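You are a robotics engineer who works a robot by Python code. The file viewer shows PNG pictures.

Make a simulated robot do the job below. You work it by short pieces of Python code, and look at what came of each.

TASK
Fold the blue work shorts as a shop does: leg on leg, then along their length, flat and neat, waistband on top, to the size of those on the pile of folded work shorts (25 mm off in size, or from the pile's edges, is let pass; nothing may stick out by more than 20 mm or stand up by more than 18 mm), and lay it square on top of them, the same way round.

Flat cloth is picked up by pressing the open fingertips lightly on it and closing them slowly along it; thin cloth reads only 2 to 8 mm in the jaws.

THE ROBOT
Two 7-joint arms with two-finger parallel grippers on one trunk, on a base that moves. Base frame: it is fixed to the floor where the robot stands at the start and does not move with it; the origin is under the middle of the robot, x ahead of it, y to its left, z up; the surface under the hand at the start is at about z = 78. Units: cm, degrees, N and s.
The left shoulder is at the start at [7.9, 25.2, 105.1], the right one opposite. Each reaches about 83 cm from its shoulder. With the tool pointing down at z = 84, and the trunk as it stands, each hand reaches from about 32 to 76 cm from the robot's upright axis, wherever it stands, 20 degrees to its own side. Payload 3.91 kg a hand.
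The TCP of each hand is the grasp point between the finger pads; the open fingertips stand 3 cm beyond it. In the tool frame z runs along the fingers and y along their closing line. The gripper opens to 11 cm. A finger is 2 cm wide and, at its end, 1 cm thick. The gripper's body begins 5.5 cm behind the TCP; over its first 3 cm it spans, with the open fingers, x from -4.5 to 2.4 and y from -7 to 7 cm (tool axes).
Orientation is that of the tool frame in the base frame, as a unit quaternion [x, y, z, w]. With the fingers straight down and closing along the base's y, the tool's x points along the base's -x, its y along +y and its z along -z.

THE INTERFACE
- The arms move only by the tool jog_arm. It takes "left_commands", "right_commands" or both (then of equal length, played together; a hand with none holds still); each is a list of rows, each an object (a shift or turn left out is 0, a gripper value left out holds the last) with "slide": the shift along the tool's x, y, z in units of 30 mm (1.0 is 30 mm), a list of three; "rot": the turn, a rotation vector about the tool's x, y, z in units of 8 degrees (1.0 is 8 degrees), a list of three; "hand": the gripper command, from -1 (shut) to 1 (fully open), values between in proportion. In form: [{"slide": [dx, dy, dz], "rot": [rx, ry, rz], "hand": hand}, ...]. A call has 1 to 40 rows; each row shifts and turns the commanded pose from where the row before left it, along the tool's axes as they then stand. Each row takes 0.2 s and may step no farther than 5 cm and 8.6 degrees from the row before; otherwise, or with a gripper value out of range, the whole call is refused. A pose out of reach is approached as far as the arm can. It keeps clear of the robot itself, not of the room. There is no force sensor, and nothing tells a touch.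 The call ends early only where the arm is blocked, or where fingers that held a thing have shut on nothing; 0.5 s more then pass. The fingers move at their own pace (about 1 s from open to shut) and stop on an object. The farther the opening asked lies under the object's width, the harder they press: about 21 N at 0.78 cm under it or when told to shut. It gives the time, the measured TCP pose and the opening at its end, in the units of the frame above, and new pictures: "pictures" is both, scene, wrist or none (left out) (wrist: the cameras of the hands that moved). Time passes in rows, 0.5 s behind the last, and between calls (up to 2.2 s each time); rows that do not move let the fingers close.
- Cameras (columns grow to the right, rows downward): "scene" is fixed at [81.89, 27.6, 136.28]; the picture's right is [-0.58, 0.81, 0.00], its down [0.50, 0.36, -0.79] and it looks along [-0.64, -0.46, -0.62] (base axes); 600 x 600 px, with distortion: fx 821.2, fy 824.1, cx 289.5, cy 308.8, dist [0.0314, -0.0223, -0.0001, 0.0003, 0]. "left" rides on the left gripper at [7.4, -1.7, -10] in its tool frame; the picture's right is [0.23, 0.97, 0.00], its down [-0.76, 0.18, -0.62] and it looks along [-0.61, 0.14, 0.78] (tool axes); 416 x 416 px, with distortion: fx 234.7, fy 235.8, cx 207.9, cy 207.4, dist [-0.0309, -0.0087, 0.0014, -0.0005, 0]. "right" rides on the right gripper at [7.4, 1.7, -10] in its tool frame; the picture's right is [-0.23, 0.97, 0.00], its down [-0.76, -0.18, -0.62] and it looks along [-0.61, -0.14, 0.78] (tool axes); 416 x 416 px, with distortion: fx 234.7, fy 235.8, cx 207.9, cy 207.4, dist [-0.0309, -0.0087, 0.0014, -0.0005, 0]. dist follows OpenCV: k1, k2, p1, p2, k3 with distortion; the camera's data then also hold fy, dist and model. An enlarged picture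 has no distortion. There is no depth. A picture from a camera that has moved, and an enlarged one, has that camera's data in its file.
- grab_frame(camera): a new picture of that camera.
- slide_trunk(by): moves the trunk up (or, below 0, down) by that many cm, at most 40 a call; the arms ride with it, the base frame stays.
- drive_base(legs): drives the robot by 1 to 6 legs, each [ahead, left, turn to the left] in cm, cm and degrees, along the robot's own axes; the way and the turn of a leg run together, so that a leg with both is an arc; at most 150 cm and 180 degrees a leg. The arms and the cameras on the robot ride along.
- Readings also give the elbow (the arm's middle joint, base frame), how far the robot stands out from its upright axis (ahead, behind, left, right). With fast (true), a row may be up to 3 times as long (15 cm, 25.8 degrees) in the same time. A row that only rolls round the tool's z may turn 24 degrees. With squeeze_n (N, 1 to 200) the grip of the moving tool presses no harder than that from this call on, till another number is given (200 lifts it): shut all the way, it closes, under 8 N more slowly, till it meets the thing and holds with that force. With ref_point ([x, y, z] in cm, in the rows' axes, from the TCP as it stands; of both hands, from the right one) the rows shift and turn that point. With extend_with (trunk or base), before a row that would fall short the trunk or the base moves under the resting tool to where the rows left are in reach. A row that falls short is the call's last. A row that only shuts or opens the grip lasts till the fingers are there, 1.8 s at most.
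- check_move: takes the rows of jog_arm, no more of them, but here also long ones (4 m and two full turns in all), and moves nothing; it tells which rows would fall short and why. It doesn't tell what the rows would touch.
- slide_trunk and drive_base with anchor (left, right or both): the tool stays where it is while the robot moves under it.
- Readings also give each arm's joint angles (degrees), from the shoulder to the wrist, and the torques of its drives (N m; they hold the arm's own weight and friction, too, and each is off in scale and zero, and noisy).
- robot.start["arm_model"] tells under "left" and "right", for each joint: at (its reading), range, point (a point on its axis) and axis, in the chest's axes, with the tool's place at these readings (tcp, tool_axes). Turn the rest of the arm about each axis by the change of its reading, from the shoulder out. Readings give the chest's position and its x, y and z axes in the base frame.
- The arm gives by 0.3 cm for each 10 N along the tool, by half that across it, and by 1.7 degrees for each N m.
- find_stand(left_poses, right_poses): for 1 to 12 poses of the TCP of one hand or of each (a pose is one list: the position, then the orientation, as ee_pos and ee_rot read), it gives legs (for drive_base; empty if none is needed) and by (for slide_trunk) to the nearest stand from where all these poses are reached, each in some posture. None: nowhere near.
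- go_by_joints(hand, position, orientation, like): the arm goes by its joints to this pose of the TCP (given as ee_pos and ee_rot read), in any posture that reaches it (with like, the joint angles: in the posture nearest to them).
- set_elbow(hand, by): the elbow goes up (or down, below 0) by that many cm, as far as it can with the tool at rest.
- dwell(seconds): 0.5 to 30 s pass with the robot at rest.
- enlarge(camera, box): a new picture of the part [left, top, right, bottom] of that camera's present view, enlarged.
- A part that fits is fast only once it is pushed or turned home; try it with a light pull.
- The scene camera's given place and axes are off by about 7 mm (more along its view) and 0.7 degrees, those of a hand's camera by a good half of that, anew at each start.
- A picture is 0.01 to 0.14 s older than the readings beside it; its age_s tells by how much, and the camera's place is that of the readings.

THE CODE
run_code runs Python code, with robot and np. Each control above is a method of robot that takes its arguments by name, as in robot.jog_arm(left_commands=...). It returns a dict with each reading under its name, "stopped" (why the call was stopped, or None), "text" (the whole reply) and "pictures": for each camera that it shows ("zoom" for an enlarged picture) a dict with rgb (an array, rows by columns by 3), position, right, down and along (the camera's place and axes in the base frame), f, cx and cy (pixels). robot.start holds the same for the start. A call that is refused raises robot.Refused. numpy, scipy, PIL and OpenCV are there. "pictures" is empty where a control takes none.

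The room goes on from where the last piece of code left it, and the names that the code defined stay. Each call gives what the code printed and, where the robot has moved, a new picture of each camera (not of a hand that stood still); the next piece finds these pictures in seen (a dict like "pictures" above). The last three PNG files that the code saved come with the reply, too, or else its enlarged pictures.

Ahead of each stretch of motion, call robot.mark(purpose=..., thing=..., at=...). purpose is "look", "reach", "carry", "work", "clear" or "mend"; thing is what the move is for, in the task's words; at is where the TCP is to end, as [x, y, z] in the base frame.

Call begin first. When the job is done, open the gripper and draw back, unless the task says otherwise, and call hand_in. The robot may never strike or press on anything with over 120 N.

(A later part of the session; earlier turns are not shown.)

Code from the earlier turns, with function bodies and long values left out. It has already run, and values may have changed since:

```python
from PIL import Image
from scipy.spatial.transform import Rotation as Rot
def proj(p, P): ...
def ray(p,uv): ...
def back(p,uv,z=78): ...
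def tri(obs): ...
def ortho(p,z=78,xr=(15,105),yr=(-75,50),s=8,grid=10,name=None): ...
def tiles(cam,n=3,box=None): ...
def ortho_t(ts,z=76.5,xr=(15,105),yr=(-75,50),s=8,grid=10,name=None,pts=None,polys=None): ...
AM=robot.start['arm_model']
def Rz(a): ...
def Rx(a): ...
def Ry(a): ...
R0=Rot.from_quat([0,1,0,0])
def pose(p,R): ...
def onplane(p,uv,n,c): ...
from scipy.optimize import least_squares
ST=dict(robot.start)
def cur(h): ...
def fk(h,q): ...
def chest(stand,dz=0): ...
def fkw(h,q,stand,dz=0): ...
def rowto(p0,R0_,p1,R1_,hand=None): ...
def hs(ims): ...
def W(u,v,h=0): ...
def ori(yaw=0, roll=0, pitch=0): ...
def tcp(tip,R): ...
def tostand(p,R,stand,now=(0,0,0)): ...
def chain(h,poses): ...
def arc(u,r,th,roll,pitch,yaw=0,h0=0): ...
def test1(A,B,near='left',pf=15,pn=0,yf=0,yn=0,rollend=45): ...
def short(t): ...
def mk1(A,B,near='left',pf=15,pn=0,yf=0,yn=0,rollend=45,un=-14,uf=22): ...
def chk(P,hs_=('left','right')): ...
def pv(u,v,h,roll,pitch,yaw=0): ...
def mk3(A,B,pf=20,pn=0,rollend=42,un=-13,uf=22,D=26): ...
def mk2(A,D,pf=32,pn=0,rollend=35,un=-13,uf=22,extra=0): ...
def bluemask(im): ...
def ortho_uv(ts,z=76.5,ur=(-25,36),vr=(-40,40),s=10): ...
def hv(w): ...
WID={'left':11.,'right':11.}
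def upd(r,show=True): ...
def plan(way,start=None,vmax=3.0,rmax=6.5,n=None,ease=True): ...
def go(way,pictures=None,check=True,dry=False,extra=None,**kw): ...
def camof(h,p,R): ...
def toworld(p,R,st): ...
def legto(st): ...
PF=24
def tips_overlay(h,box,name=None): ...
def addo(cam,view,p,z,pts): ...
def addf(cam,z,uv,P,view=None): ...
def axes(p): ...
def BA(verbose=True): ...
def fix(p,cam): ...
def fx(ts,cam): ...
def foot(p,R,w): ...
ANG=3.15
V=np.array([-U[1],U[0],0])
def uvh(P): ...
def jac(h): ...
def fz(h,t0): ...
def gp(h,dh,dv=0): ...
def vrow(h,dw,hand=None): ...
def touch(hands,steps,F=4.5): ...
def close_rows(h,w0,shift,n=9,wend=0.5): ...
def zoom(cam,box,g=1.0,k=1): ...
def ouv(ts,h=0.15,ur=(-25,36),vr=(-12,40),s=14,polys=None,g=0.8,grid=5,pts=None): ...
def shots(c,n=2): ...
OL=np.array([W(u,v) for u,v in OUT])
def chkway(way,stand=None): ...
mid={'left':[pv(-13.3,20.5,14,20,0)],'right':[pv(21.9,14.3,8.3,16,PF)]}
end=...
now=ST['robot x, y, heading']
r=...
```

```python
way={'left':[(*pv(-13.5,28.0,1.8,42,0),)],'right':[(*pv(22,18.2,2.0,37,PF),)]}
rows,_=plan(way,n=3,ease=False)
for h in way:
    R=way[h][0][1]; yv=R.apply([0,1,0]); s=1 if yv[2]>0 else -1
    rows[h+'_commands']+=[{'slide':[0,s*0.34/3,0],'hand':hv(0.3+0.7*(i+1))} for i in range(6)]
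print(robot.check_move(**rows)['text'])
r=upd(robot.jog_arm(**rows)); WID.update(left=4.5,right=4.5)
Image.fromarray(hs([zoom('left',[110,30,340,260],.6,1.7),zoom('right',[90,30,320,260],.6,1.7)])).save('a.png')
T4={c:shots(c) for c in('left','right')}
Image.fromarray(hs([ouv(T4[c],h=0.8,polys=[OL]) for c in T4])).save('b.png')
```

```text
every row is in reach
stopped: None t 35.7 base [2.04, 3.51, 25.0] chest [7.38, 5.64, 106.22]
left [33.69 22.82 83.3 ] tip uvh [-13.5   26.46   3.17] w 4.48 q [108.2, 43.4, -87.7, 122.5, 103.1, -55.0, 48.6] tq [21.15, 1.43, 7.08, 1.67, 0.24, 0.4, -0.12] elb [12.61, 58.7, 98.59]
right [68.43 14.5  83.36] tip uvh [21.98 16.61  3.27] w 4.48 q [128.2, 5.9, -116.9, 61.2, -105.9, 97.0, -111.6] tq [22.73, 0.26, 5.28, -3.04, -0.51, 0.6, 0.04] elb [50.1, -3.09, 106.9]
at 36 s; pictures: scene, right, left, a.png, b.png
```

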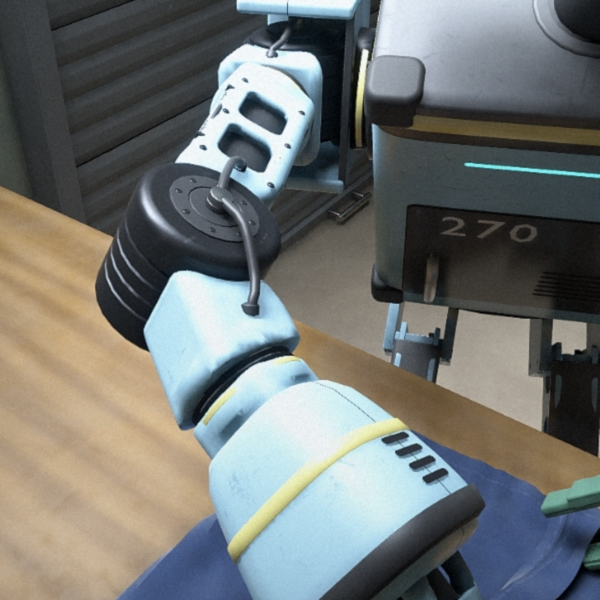

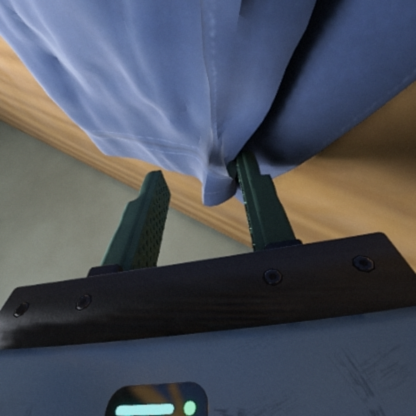

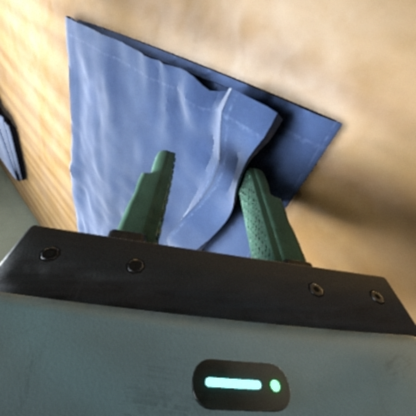

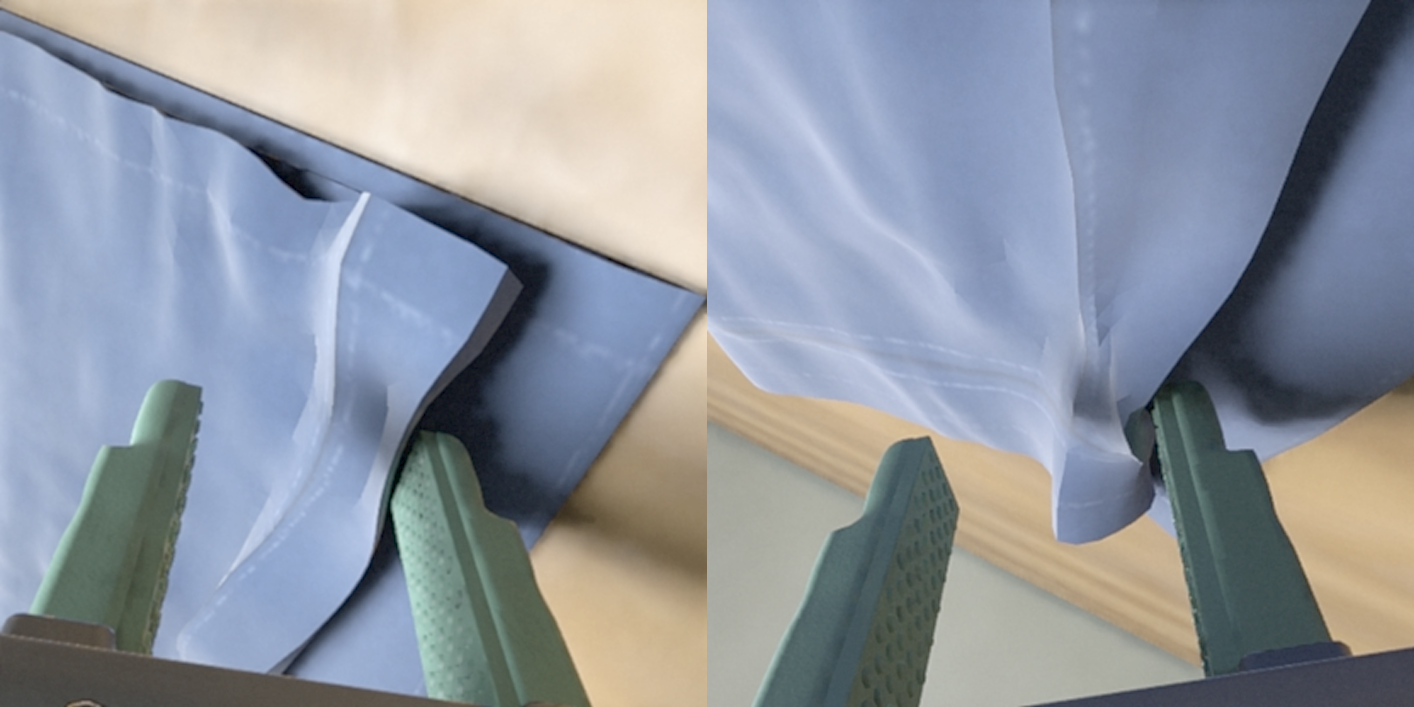

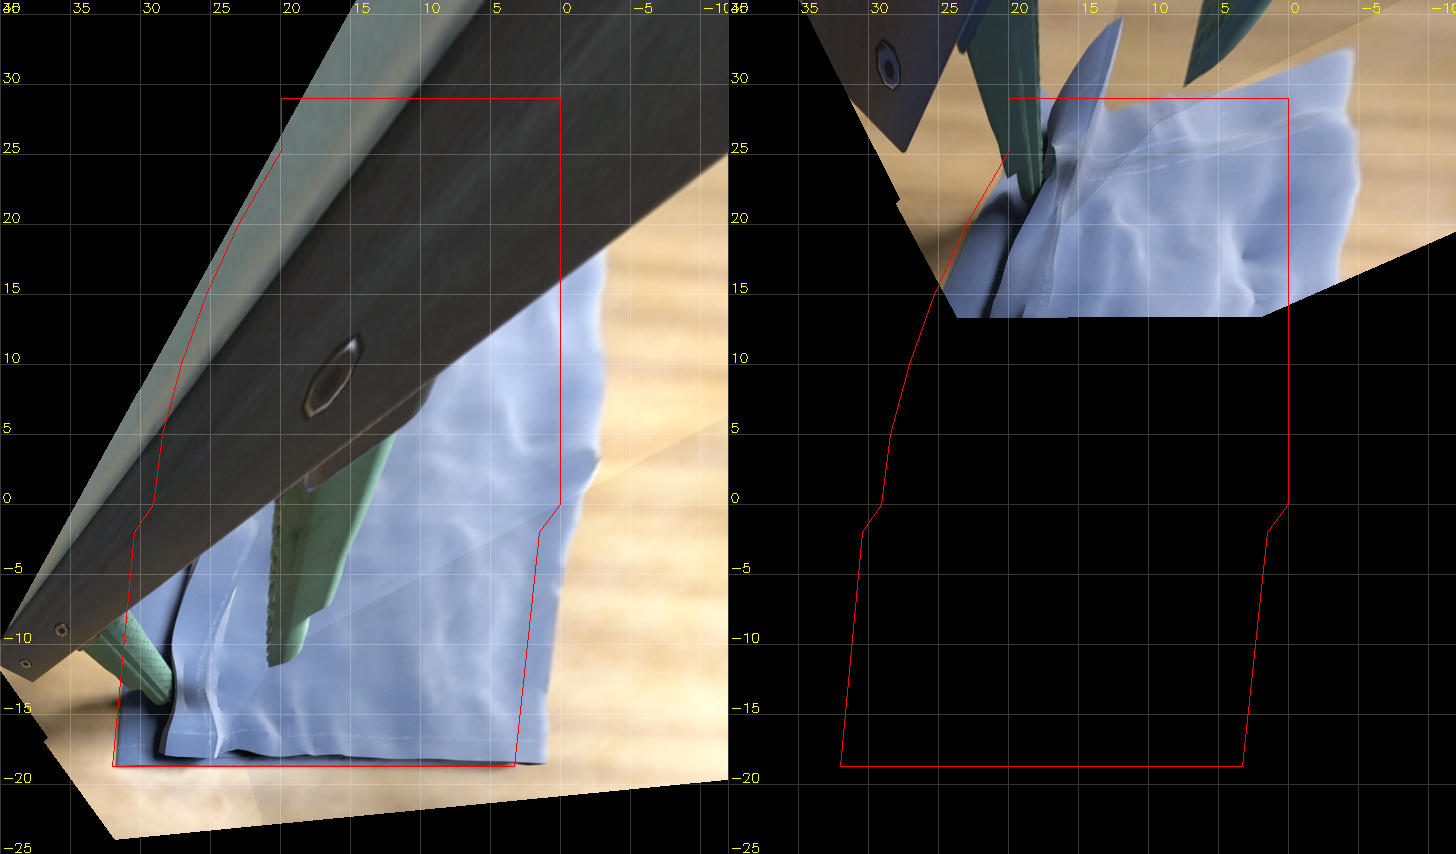

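```python
way={'left':[(*pv(-13.5,27.0,4.6,28,0),4.2),(*pv(-13.8,25.2,4.2,0,0),3.6)],
     'right':[(*pv(22,17.2,4.9,26,22),4.2),(*pv(22.3,16.0,4.6,0,18),3.6)]}
robot.mark(purpose='mend',thing='blue work shorts: rolled side seam of the upper leg',at=[float(v) for v in pv(22.3,16,1,0,18)[0]])
r=go(way,vmax=1.5,rmax=6)
T5={c:shots(c) for c in('left','right')}
Image.fromarray(hs([zoom('left',[90,10,340,260],.6,1.7),zoom('right',[80,10,330,260],.6,1.7)])).save('a.png')
Image.fromarray(hs([ouv(T5[c],h=1.2,polys=[OL]+foot(*cur(c),3.6)) for c in T5])).save('b.png')
```

```text
stopped: None t 38.0 base [2.04, 3.51, 25.0] chest [7.37, 5.67, 106.16]
left [33.59 19.54 85.1 ] tip uvh [-13.77  25.19   4.2 ] w 3.56 q [129.0, 16.6, -97.3, 121.5, 91.9, -82.1, 82.7] tq [21.95, 1.3, 7.2, -0.74, -0.11, 0.1, -0.13] elb [25.1, 49.0, 108.2]
right [69.22 12.33 85.37] tip uvh [22.33 16.03  4.62] w 3.58 q [129.1, 30.1, -102.7, 81.7, -100.8, 76.5, -104.1] tq [21.07, -0.87, 7.04, -2.17, -0.31, 0.14, 0.0] elb [52.81, -16.69, 107.7]
 err left [ 0.02 -0.   -0.  ] [-0.11 -0.12 -0.06]
 err right [0.03 0.04 0.02] [-0.11  0.05 -0.27]
at 38 s; pictures: scene, right, left, a.png, b.png
```

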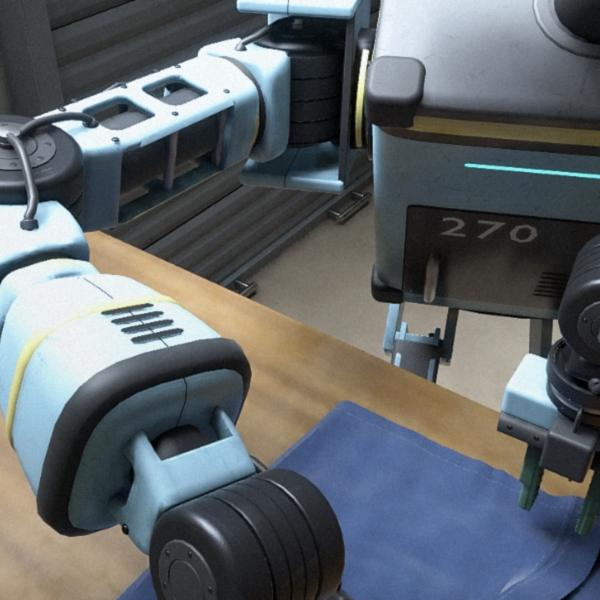

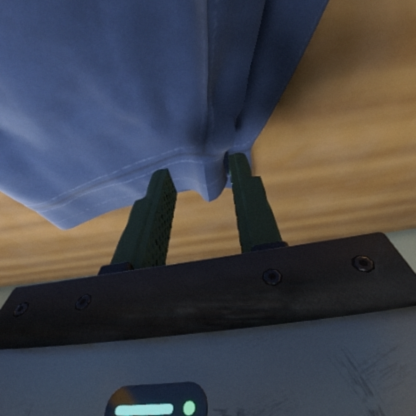

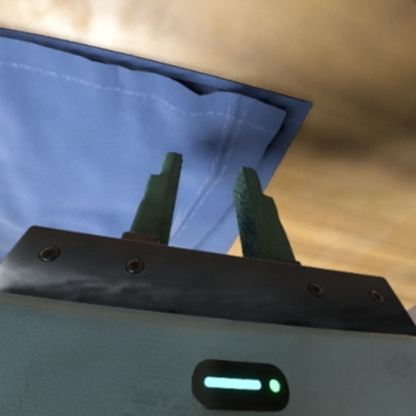

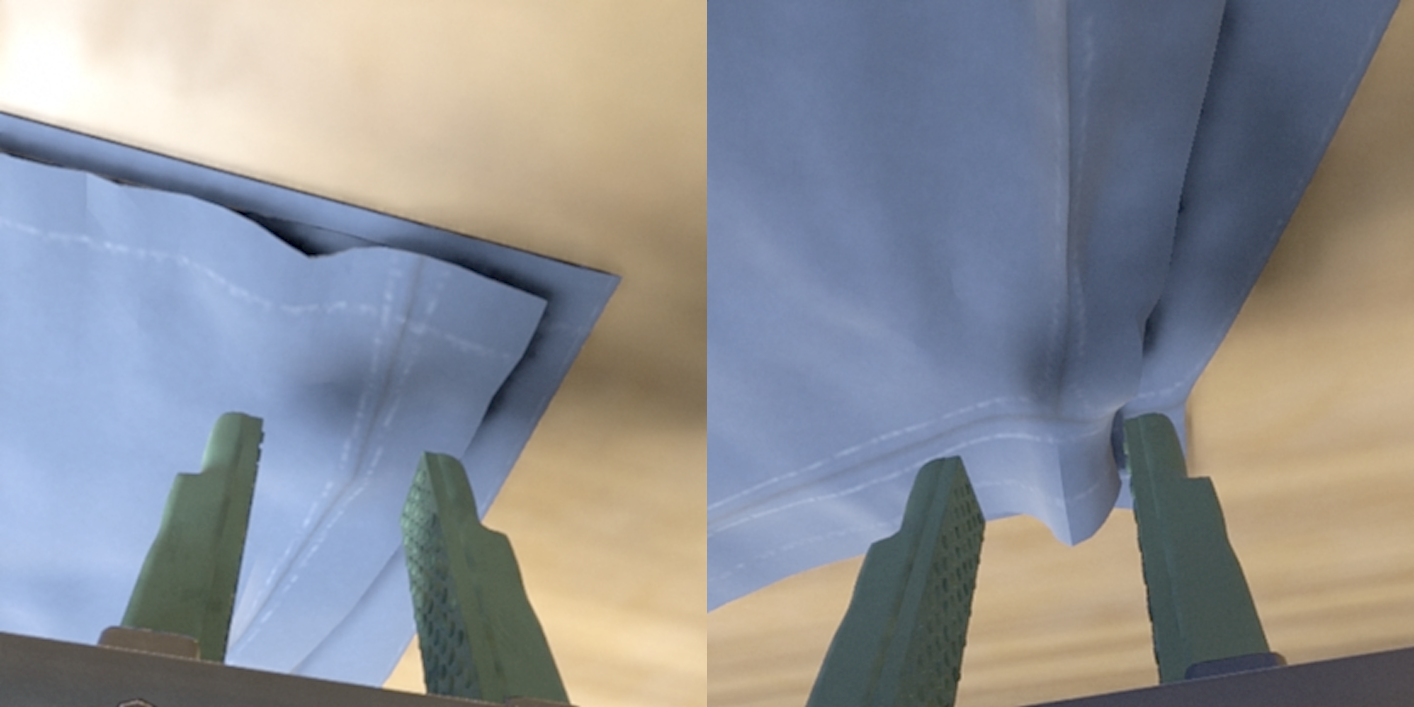

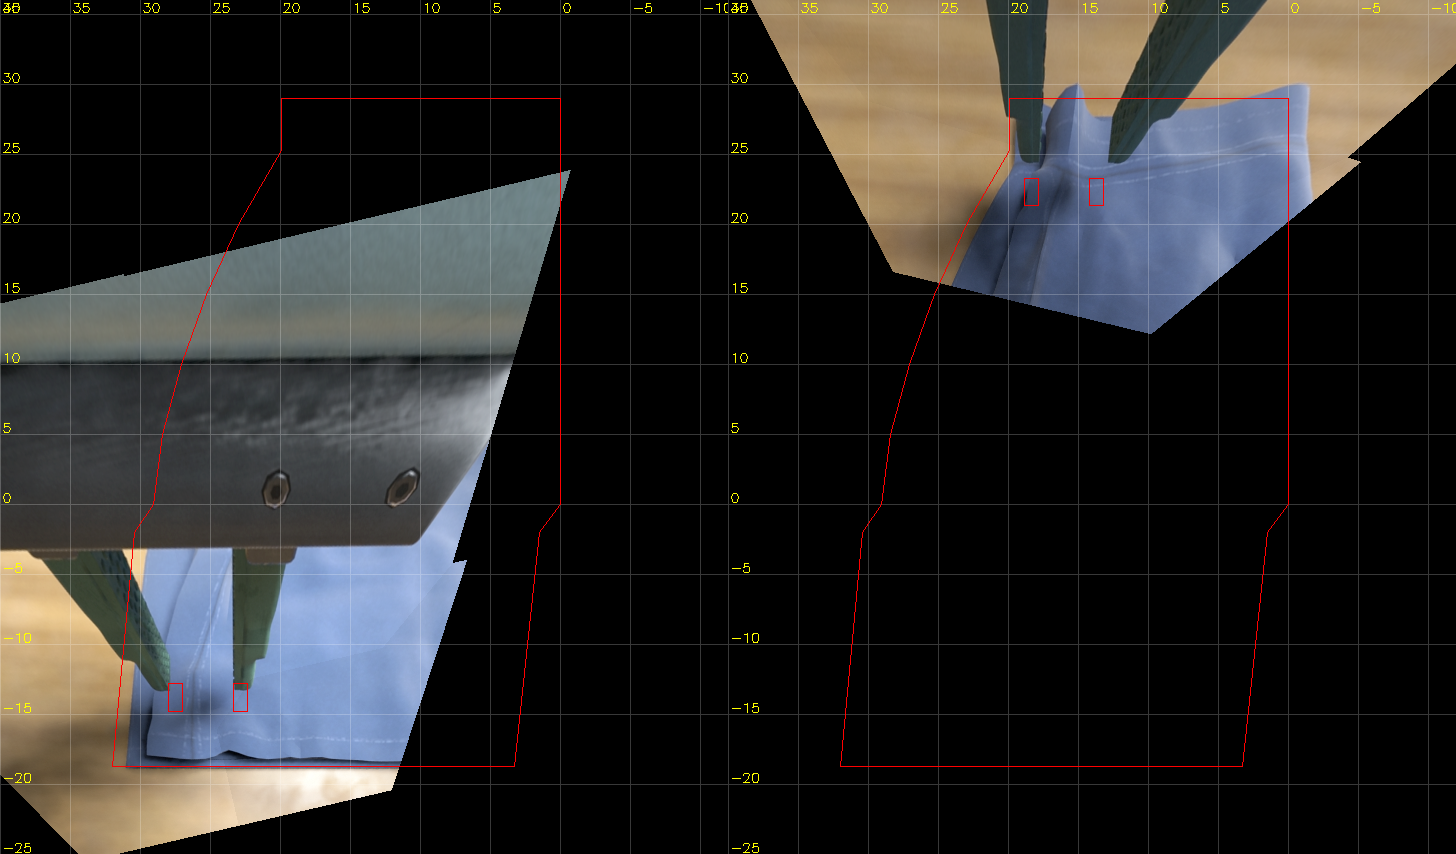

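```python
G={'left':dict(u=-13.8,v=26.1,pitch=0,h=0.0),'right':dict(u=21.5,v=16.2,pitch=18,h=0.3)}
def gp(h,dh,dv=0,roll=0): g=G[h]; return pv(g['u'],g['v']+dv,g['h']+dh,roll,g['pitch'])
r=go({h:[(*gp(h,2.2),None),(*gp(h,0.85),None)] for h in G},vmax=1.0)
TQ0={h:np.array(ST[h+'_joint torques']) for h in G}
def touch(hands,steps,F=4.5,lag=0.1):
    act=list(hands); tot={h:0 for h in hands}; z0={h:cur(h)[0][2] for h in hands}
    for s in steps:
        r=upd(robot.jog_arm(**{h+'_commands':[vrow(h,[0,0,-s])] for h in act}),False)
        for h in list(act):
            tot[h]+=s; p,R=cur(h); f=fz(h,TQ0[h]); lg=tot[h]-(z0[h]-p[2])
            print(h,'down',round(tot[h],2),'tip',uvh(p+3*R.apply([0,0,1])).round(2),'lag',round(lg,2),'F',round(f,1),r['stopped'])
            if f>F or lg>lag: act.remove(h)
        if not act: break
touch(['left','right'],[0.25,0.15,0.12,0.12],F=2.5,lag=0.07)
Image.fromarray(hs([zoom('left',[110,70,310,270],.6,1.7),zoom('right',[110,70,310,270],.6,1.7)])).save('a.png')
```

```text
stopped: None t 39.6 base [2.04, 3.51, 25.0] chest [7.37, 5.65, 106.25]
left [33.5  20.44 81.72] tip uvh [-13.83  26.12   0.82] w 3.56 q [126.2, 17.4, -101.4, 121.4, 87.4, -79.8, 82.2] tq [22.03, -0.43, 6.83, -0.44, -0.09, -0.03, -0.11] elb [24.9, 49.39, 106.5]
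right [68.39 12.4  81.9 ] tip uvh [21.5  16.15  1.15] w 3.58 q [126.0, 30.0, -104.0, 83.0, -103.6, 73.7, -101.9] tq [21.03, -0.8, 7.28, -1.99, -0.35, 0.05, 0.03] elb [52.9, -16.6, 106.09]
 err left [-0.02 -0.   -0.03] [ 0.34  0.24 -0.06]
 err right [ 0.01 -0.05 -0.  ] [-0.07  0.03  0.21]
left down 0.25 tip [-13.85  26.13   0.62] lag 0.05 F 0.3 None
right down 0.25 tip [21.49 16.14  0.84] lag -0.06 F -0.2 None
left down 0.4 tip [-13.79  26.1    0.53] lag 0.11 F 2.1 None
right down 0.4 tip [21.49 16.13  0.75] lag -0.0 F 0.8 None
right down 0.52 tip [21.48 16.13  0.69] lag 0.06 F 1.0 None
right down 0.64 tip [21.49 16.15  0.58] lag 0.07 F 1.5 None
at 42 s; pictures: scene, right, left, a.png
```

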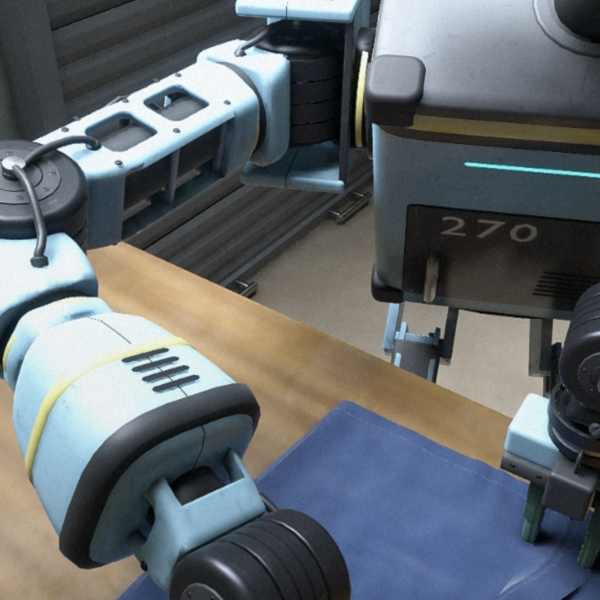

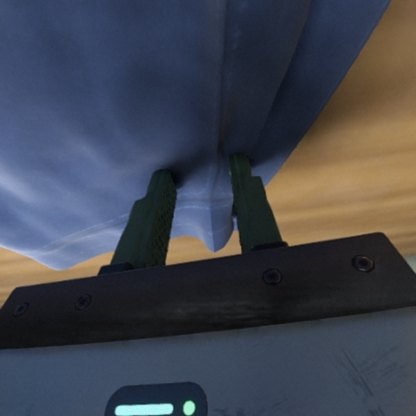

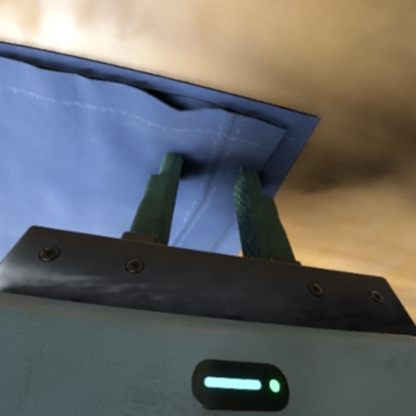

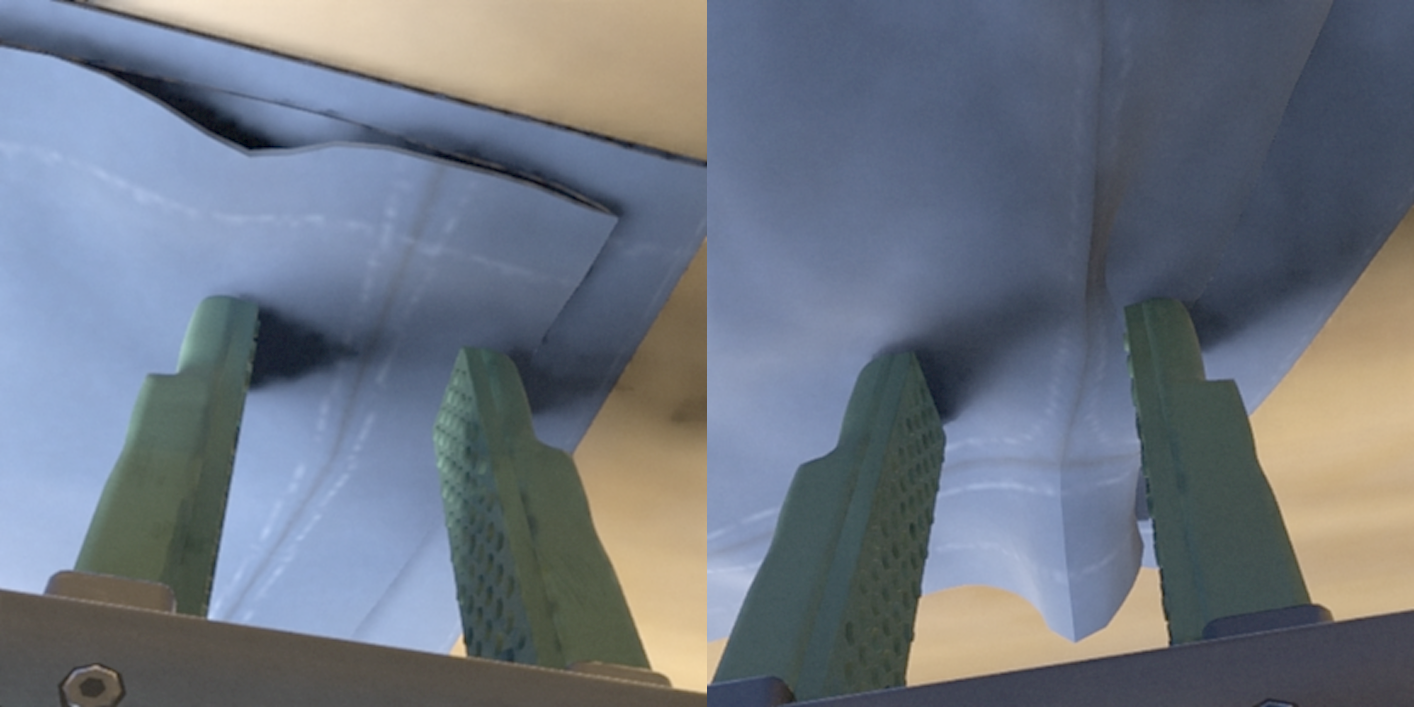

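```python
r=upd(robot.jog_arm(left_commands=close_rows('left',3.55,V*1.55,n=7,wend=0.4),right_commands=close_rows('right',3.55,V*1.55+np.array([0,0,-0.06]),n=7,wend=0.4)))
WID.update(left=0,right=0)
Image.fromarray(hs([zoom('left',[110,70,310,270],.6,1.7),zoom('right',[110,70,310,270],.6,1.7)])).save('a.png')
```

```text
stopped: None t 44.0 base [2.04, 3.51, 25.0] chest [7.34, 5.63, 106.26]
left [33.4  21.98 81.39] tip uvh [-13.83  27.65   0.49] w 0.22 q [125.9, 20.2, -101.9, 122.4, 86.5, -79.5, 80.3] tq [22.52, 0.05, 6.43, -0.07, -0.08, -0.17, -0.13] elb [23.9, 50.69, 106.19]
right [68.26 13.82 81.34] tip uvh [21.45 17.57  0.59] w 0.8 q [125.2, 27.4, -103.8, 80.4, -103.8, 73.6, -101.7] tq [19.32, -1.56, 6.57, -1.32, 0.02, -0.33, 0.02] elb [52.9, -15.1, 105.71]
at 44 s; pictures: scene, right, left, a.png
```

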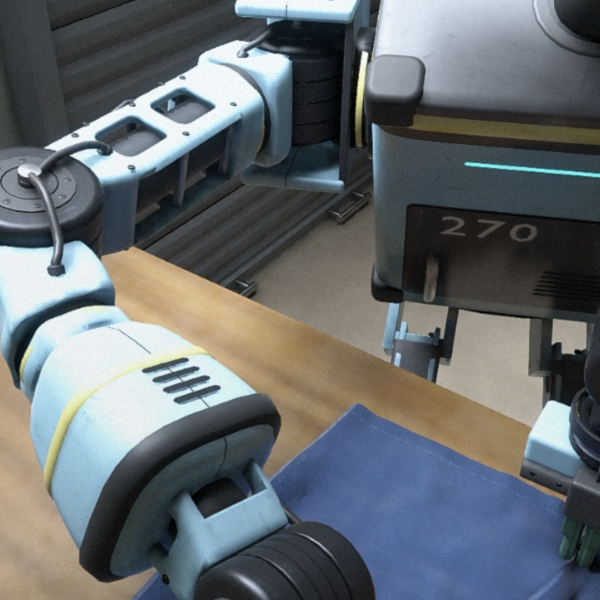

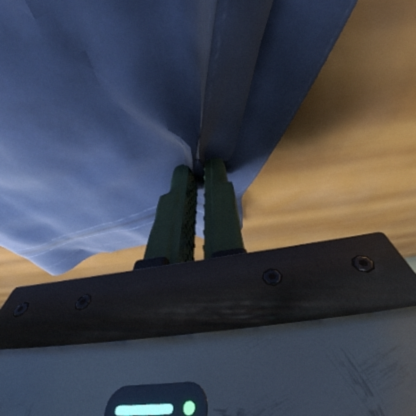

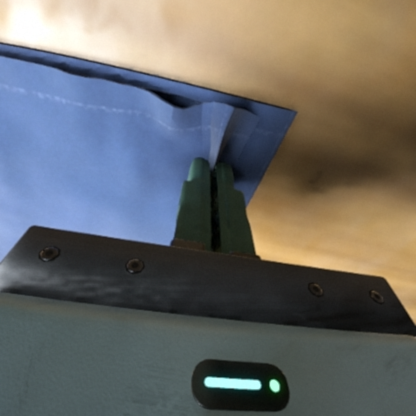

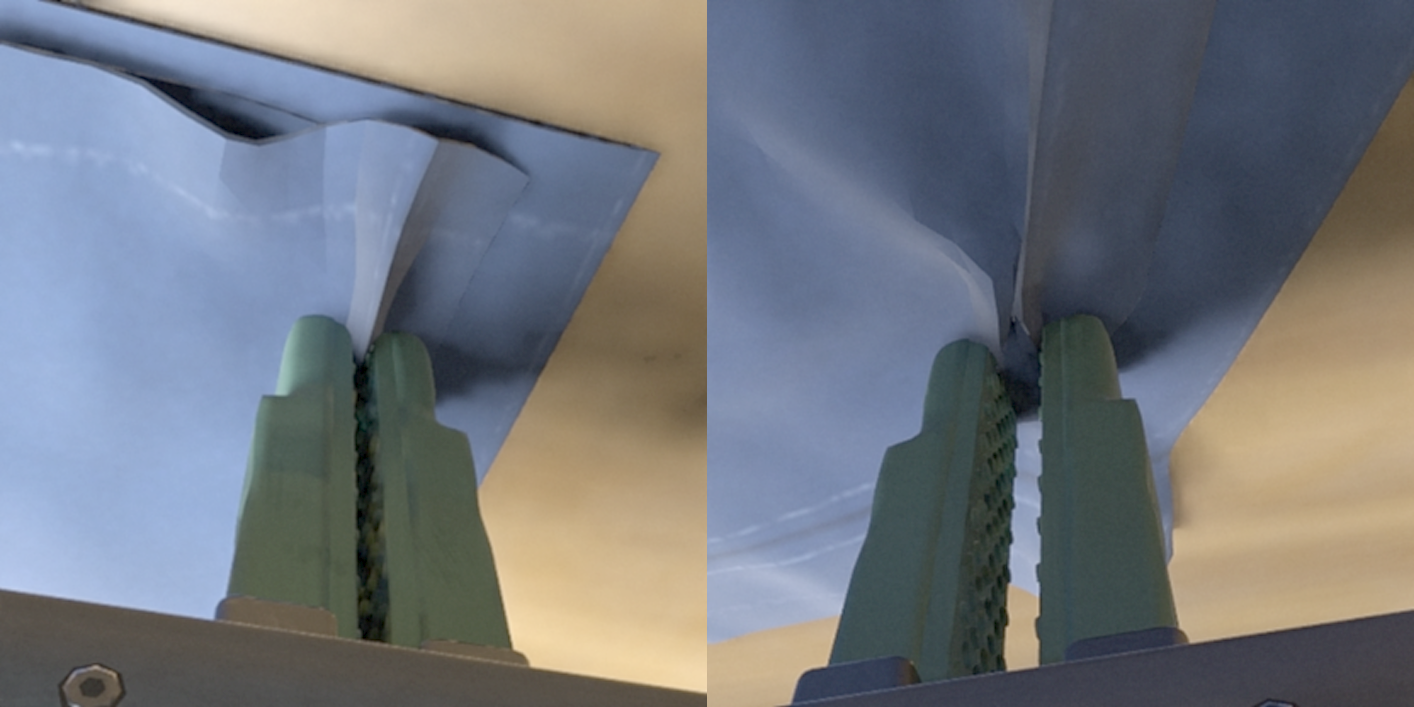

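```python
way={'left':[(*pv(-13.9,28.2,2.0,10,0),),(*pv(-14.1,29.6,2.2,24,0),),(*pv(-14.2,30.3,1.5,34,0),)],
     'right':[(*pv(21.6,18.2,2.3,9,18),),(*pv(21.8,19.9,2.6,22,21),),(*pv(22.0,20.8,1.9,30,23),)]}
r=go(way,vmax=1.0,rmax=4)
if r:
    T5={c:shots(c) for c in('left','right')}
    Image.fromarray(hs([zoom('left',[90,10,340,260],.6,1.7),zoom('right',[80,10,330,260],.6,1.7)])).save('a.png')
    Image.fromarray(hs([ouv(T5[c],h=0.7,polys=[OL]) for c in T5])).save('b.png')
```

```text
stopped: None t 49.4 base [2.04, 3.51, 25.0] chest [7.37, 5.66, 106.18]
left [32.79 26.36 81.86] tip uvh [-14.2   30.37   1.48] w 0.22 q [112.9, 46.4, -92.8, 123.6, 100.4, -58.2, 49.3] tq [20.53, 0.95, 7.09, 0.73, 0.12, 0.25, -0.01] elb [11.4, 59.6, 100.6]
right [68.36 18.5  81.99] tip uvh [22.06 20.87  1.69] w 0.32 q [125.1, 1.5, -113.0, 52.3, -105.4, 93.0, -112.4] tq [23.66, -0.52, 5.16, -2.84, -0.62, 0.44, 0.04] elb [49.0, -0.71, 105.19]
 err left [-0.    0.07 -0.03] [-0.08  0.17  0.15]
 err right [ 0.05  0.07 -0.2 ] [ 0.29 -0.08 -0.11]
at 49 s; pictures: scene, right, left, a.png, b.png
```

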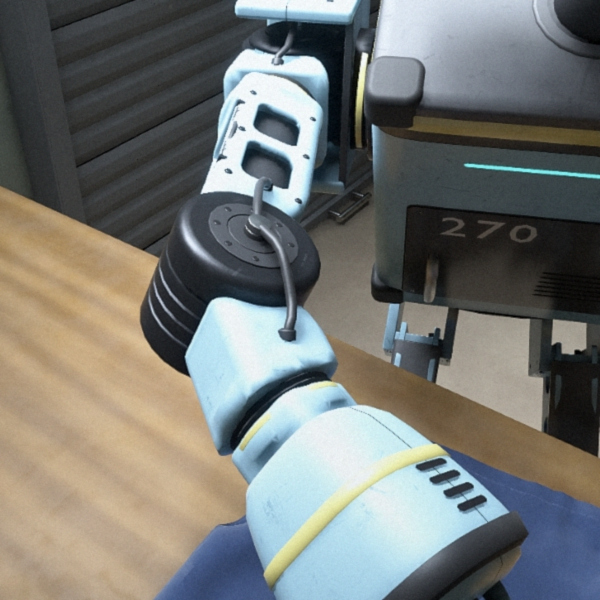

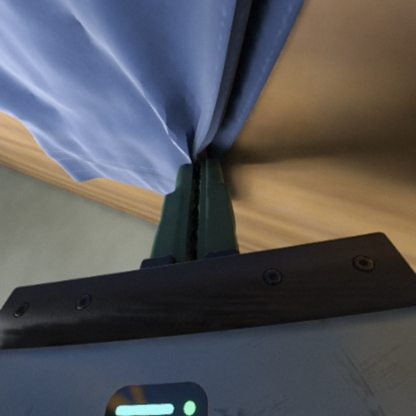

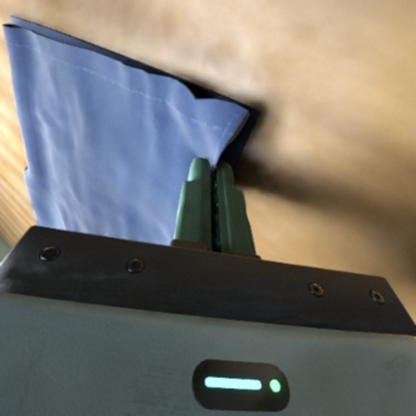

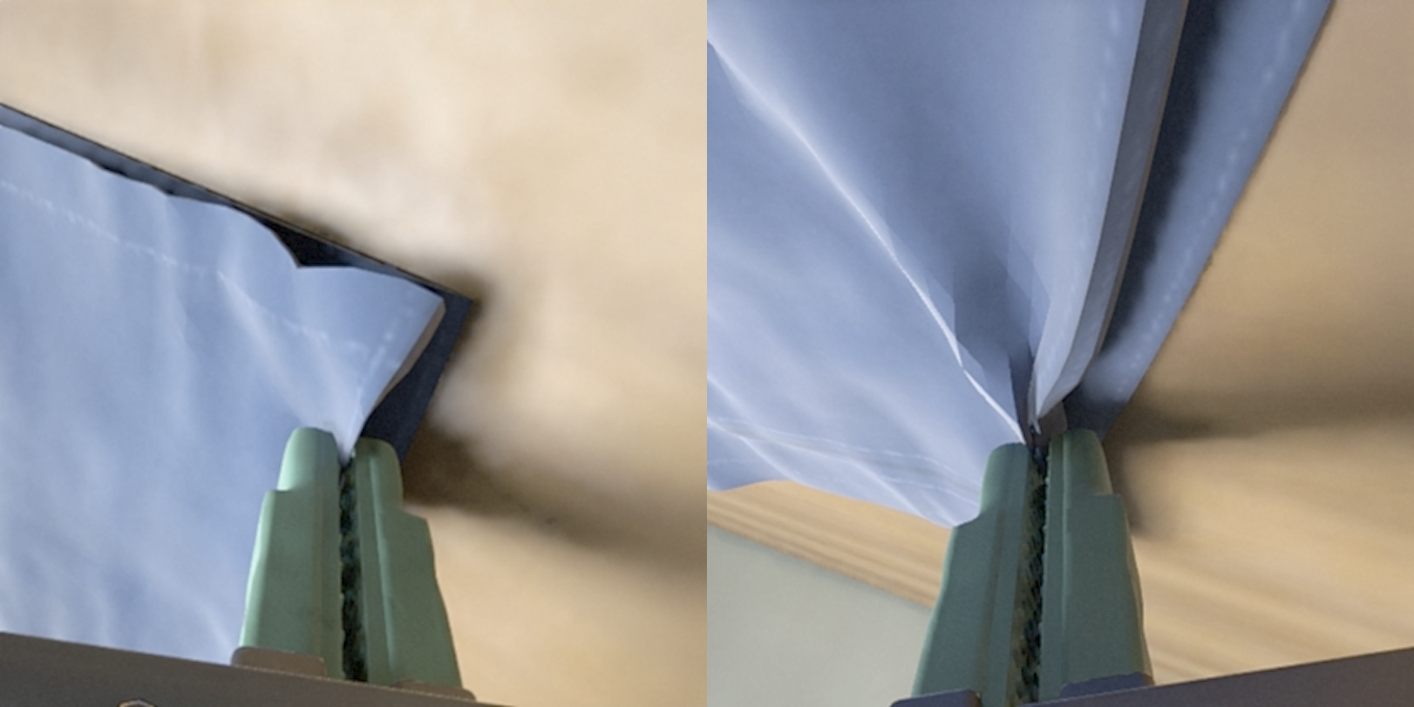

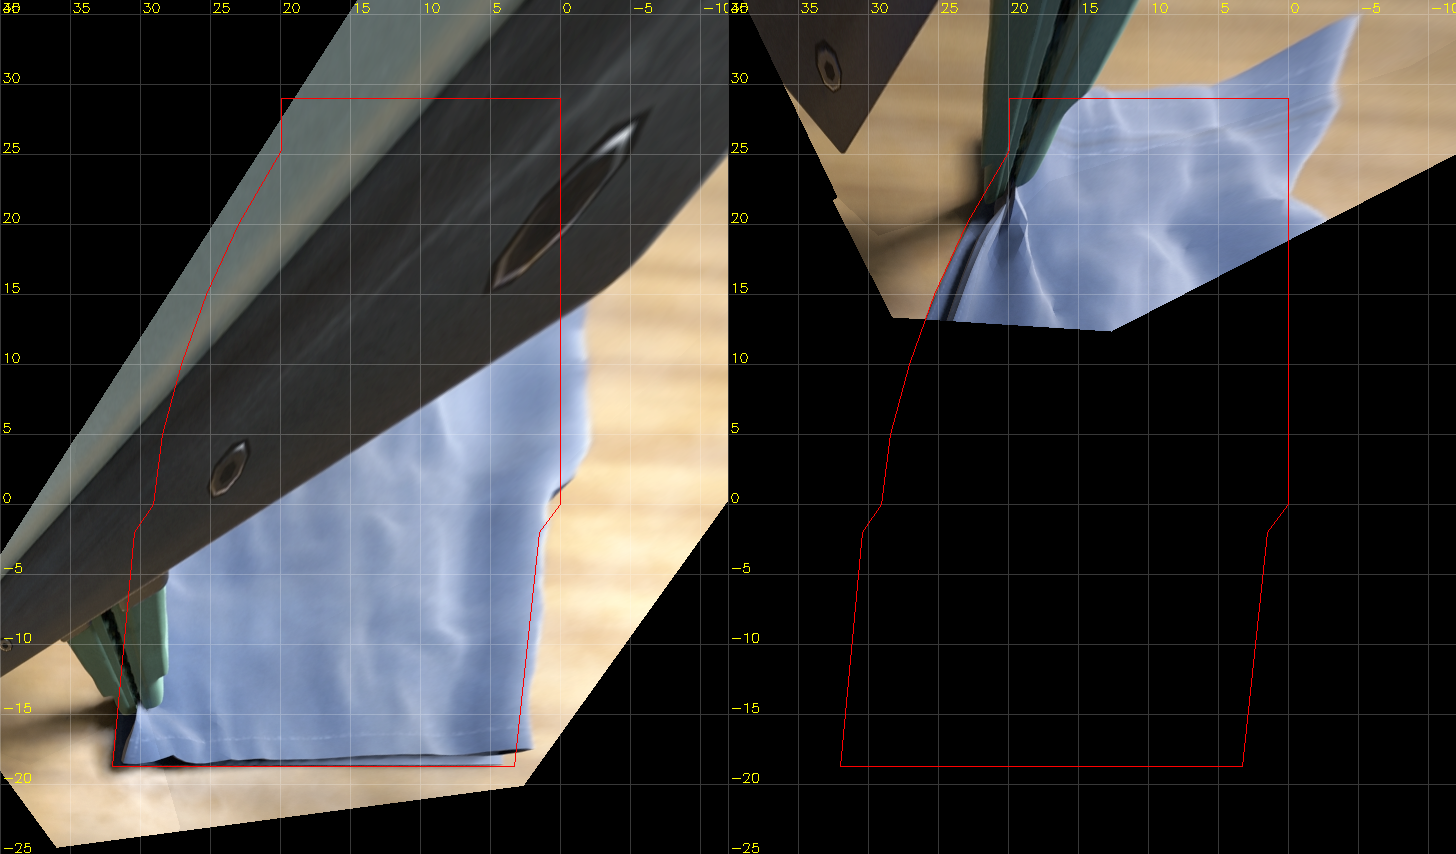

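```python
def ori2(th,t,yaw=0): return Rz(ANG)*Ry(-th)*Rx(-t)*Rz(yaw)*R0
def pw(u,v,h,th,t,yaw=0):
    R=ori2(th,t,yaw); return tcp(W(u,v,h),R),R
def ik(h,p,R,q0,stand,wq=0.02):
    rng=np.array(AM[h]['range']); q0=np.clip(q0,rng[:,0]+1,rng[:,1]-1)
    def f(q):
        pp,Rm,pts=fkw(h,q,stand)
        return np.r_[pp-p,np.degrees((Rot.from_matrix(Rm)*R.inv()).as_rotvec())*0.3,(q-q0)*wq*0.2]
    s=least_squares(f,q0,bounds=(rng[:,0],rng[:,1])); return s.x,np.linalg.norm(s.fun[:6]),fkw(h,s.x,stand)[2]
def seq2(h,yaw,Sa,Sb,thend=165,tend=125):
    sg=1 if h=='left' else -1; v0=15.5 if h=='left' else 3
    L=[((27,v0,8,0,0),Sa),((27,v0,0.5,0,0),Sa),((26,v0,6,12,35),Sa),((22,v0,14,35,65),Sa),((13,v0,21,65,85),Sa),
       ((-9,v0,21,100,95),Sb),((-18,v0,13,140,110),Sb),((-23,v0,3,thend,tend),Sb)]
    return [(*pw(a[0],a[1],a[2],a[3],sg*a[4],yaw),st) for a,st in L]
Sa,Sb=(13,6,3),(-9,4.8,3)
for h in('left','right'):
    for yaw in (0,):
        q=np.array(ST[h+'_joint angles'])
        for p,R,st in seq2(h,yaw,Sa,Sb):
            q,e,pts=ik(h,p,R,q,st); print(h,yaw,q.round(),round(e,2),'elb',pts[3].round(),'wr',pts[5].round())
```

```text
left 0 [130.   6. -98.  59. 100. -87.  53.] 0.01 elb [ 53.  34. 109.] wr [ 75.  12. 108.]
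left 0 [ 123.    5. -101.   58.   96.  -81.   53.] 0.0 elb [ 53.  33. 105.] wr [ 75.  12. 100.]
left 0 [117.  30. -87.  87.  97. -54.  49.] 0.0 elb [ 49.  47. 102.] wr [ 69.  24. 102.]
left 0 [ 99.  44. -68. 104. 108. -35.  17.] 0.01 elb [43. 54. 96.] wr [ 63.  31. 100.]
left 0 [ 79.  44. -45. 117. 121. -38. -24.] 0.01 elb [38. 54. 89.] wr [ 58.  33. 100.]
left 0 [ 76.  36. -37. 108. 125. -54. -64.] 0.0 elb [18. 49. 86.] wr [40. 32. 99.]
left 0 [ 69.  40. -39. 121. 113. -62. -98.] 0.0 elb [14. 51. 85.] wr [34. 31. 97.]
left 0 [  64.   44.  -48.  131.   88.  -62. -109.] 0.0 elb [11. 53. 84.] wr [27. 28. 93.]
right 0 [ 128.   16.  -93.   68.  -85.   90. -129.] 0.0 elb [ 55. -24. 108.] wr [ 76.  -0. 108.]
right 0 [ 121.   16.  -96.   67.  -89.   83. -129.] 0.0 elb [ 55. -23. 104.] wr [ 76.  -0. 100.]
right 0 [ 113.   39.  -81.   89.  -82.   59. -138.] 0.0 elb [ 51. -36. 101.] wr [ 71. -13. 102.]
right 0 [  89.   49.  -54.  103.  -67.   45. -172.] 0.01 elb [ 44. -41.  94.] wr [ 66. -21. 100.]
right 0 [  61.   14.    1.  122.  -90.   86. -172.] 4.66 elb [ 41. -26.  78.] wr [ 58. -22. 103.]
right 0 [ 135.   57. -116.  107. -164.  -49. -122.] 0.02 elb [ 22. -45. 108.] wr [ 43. -24.  99.]
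right 0 [ 153.   52. -144.  119. -164.  -45. -172.] 0.0 elb [ 22. -44. 114.] wr [ 37. -23.  97.]
right 0 [ 156.   35. -147.  134. -164.   -8. -172.] 8.33 elb [ 26. -37. 118.] wr [ 29. -15.  97.]
at 49 s; pictures: none, as the robot has not moved
```

```python
now=ST['robot x, y, heading']
q=np.array(ST['right_joint angles'])
for yw in (0,45,90): 
    q,e,_=ik('right',*pv(18,17,14,0,5,yw),q,now); print(yw,q.round(),round(e,2))
q=np.array(ST['right_joint angles'])
for yw in (0,-45,-90): 
    q,e,_=ik('right',*pv(18,17,14,0,5,yw),q,now); print(yw,q.round(),round(e,2))
```

```text
0 [ 135.   29.  -94.   78.  -85.   92. -109.] 0.0
45 [ 134.   29.  -93.   78.  -85.   93. -154.] 0.0
90 [ 142.   31. -105.   94.  -90.   82. -172.] 6.16
0 [ 135.   29.  -94.   78.  -85.   92. -109.] 0.0
-45 [136.  29. -95.  78. -84.  91. -64.] 0.0
-90 [137.  29. -97.  78. -83.  91. -19.] 0.0
at 49 s; pictures: none, as the robot has not moved
```

```python
way={'left':[(*pv(-14.2,30.8,2.7,34,0),3.8),(*pv(-14,31.5,6,28,0),5.0),(*pv(-10,29,14,12,0),6.0),(*pv(-3,24,22,0,0),6.5)],
     'right':[(*pv(22.0,21.2,2.9,30,23),3.8),(*pv(21.5,21.3,6.2,24,21),5.0),(*pv(18.5,18.5,14,8,10,-70),6.0),(*pv(16,15,22,0,4,-178),6.0)]}
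robot.mark(purpose='clear',thing='blue work shorts',at=[float(v) for v in way['right'][-1][0]])
rows1,ws=plan({h:way[h][:2] for h in way},n=7,ease=False)
WID.update(ws)
rows2,ws=plan({h:way[h][2:] for h in way},start={h:way[h][1][:2] for h in way},rmax=7.0)
rows={k:rows1[k]+rows2[k] for k in rows1}; print(len(rows['left_commands']), max(np.linalg.norm(r_['rot'])*8 for r_ in rows['right_commands']))
t=robot.check_move(**rows)['text']; print(t)
if 'every row' in t:
    r=upd(robot.jog_arm(**rows)); WID.update(ws)
    T6={c:shots(c) for c in('left','right','scene')}
    Image.fromarray(hs([ouv(T6[c],h=0.6,polys=[OL]) for c in ('left','right')])).save('b.png')
```

```text
36 6.824931021280798
every row is in reach
stopped: None t 57.1 base [2.04, 3.51, 25.0] chest [7.36, 5.65, 106.22]
left [ 44.34  18.86 102.91] tip uvh [-3.07 23.92 22.01] w 6.46 q [145.0, 7.2, -87.4, 88.7, 111.7, -95.5, 61.5] tq [24.8, 3.47, 7.07, -2.9, -0.15, -0.02, 0.02] elb [25.79, 43.3, 117.81]
right [ 63.68  11.06 103.01] tip uvh [16.01 15.08 22.12] w 5.92 q [143.0, 29.7, -92.8, 77.6, -78.0, 99.4, 68.1] tq [19.7, -1.22, 6.61, -3.0, -0.1, 0.19, 0.08] elb [51.3, -17.11, 115.49]
at 57 s; pictures: scene, right, left, b.png
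```

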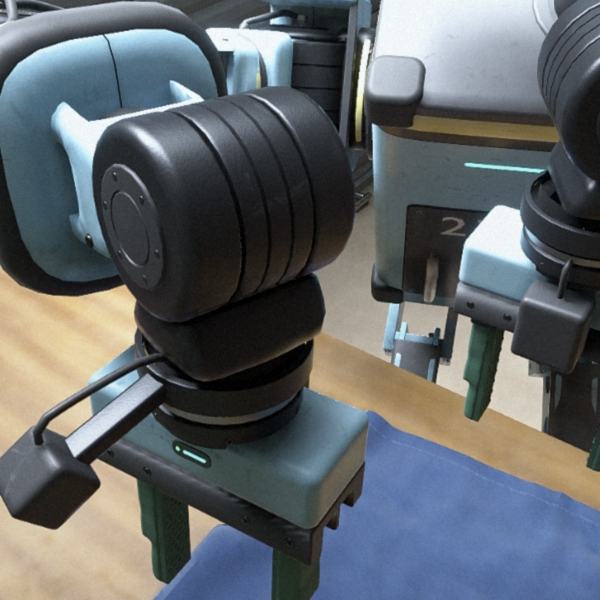

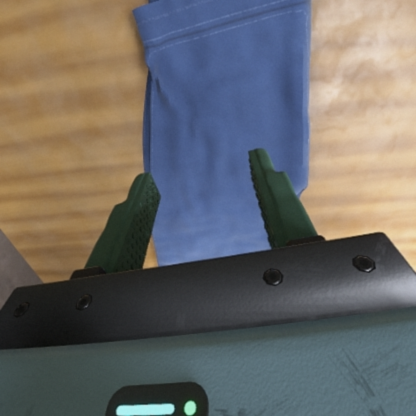

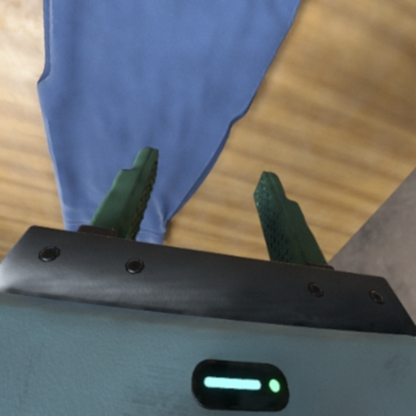

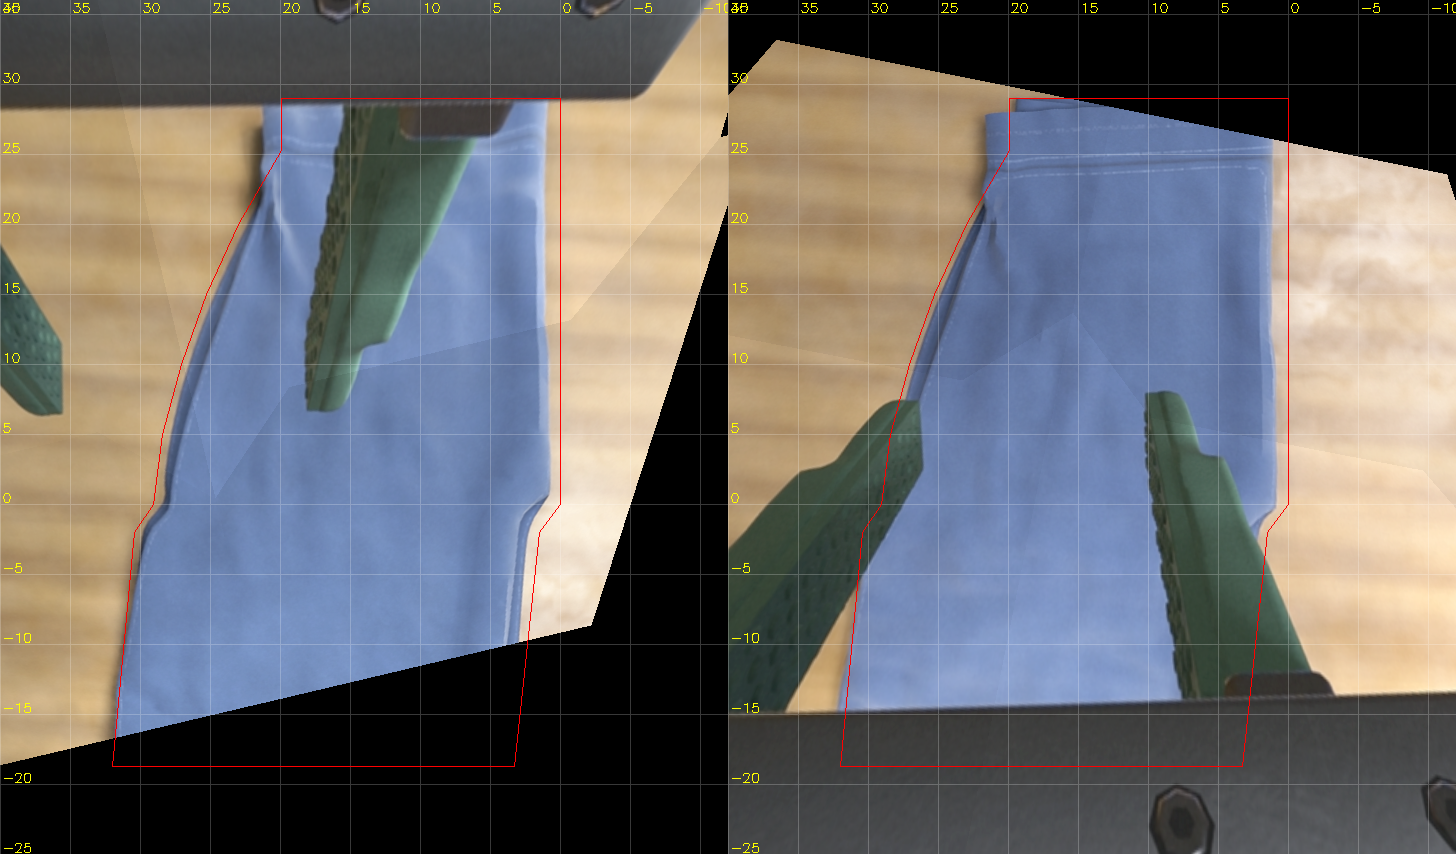

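```python
Image.fromarray(hs([zoom('right',[115,0,215,100],.7,1.7),zoom('right',[240,0,340,100],.7,1.7)])).save('a.png')
Image.fromarray(hs([zoom('left',[125,180,205,260],.7,1.7),zoom('left',[40,170,120,250],.7,1.7)])).save('b.png')
Image.fromarray(zoom('scene',[150,380,600,600],.7,1.5)).save('c.png')
for c in('left','right'): print(c,uvh(T6[c][0]['position']))
```

```text
left [-10.57769149  22.12408321  35.11055316]
right [22.48317135 13.28307847 35.33815801]
at 57 s; pictures: a.png, b.png, c.png
```

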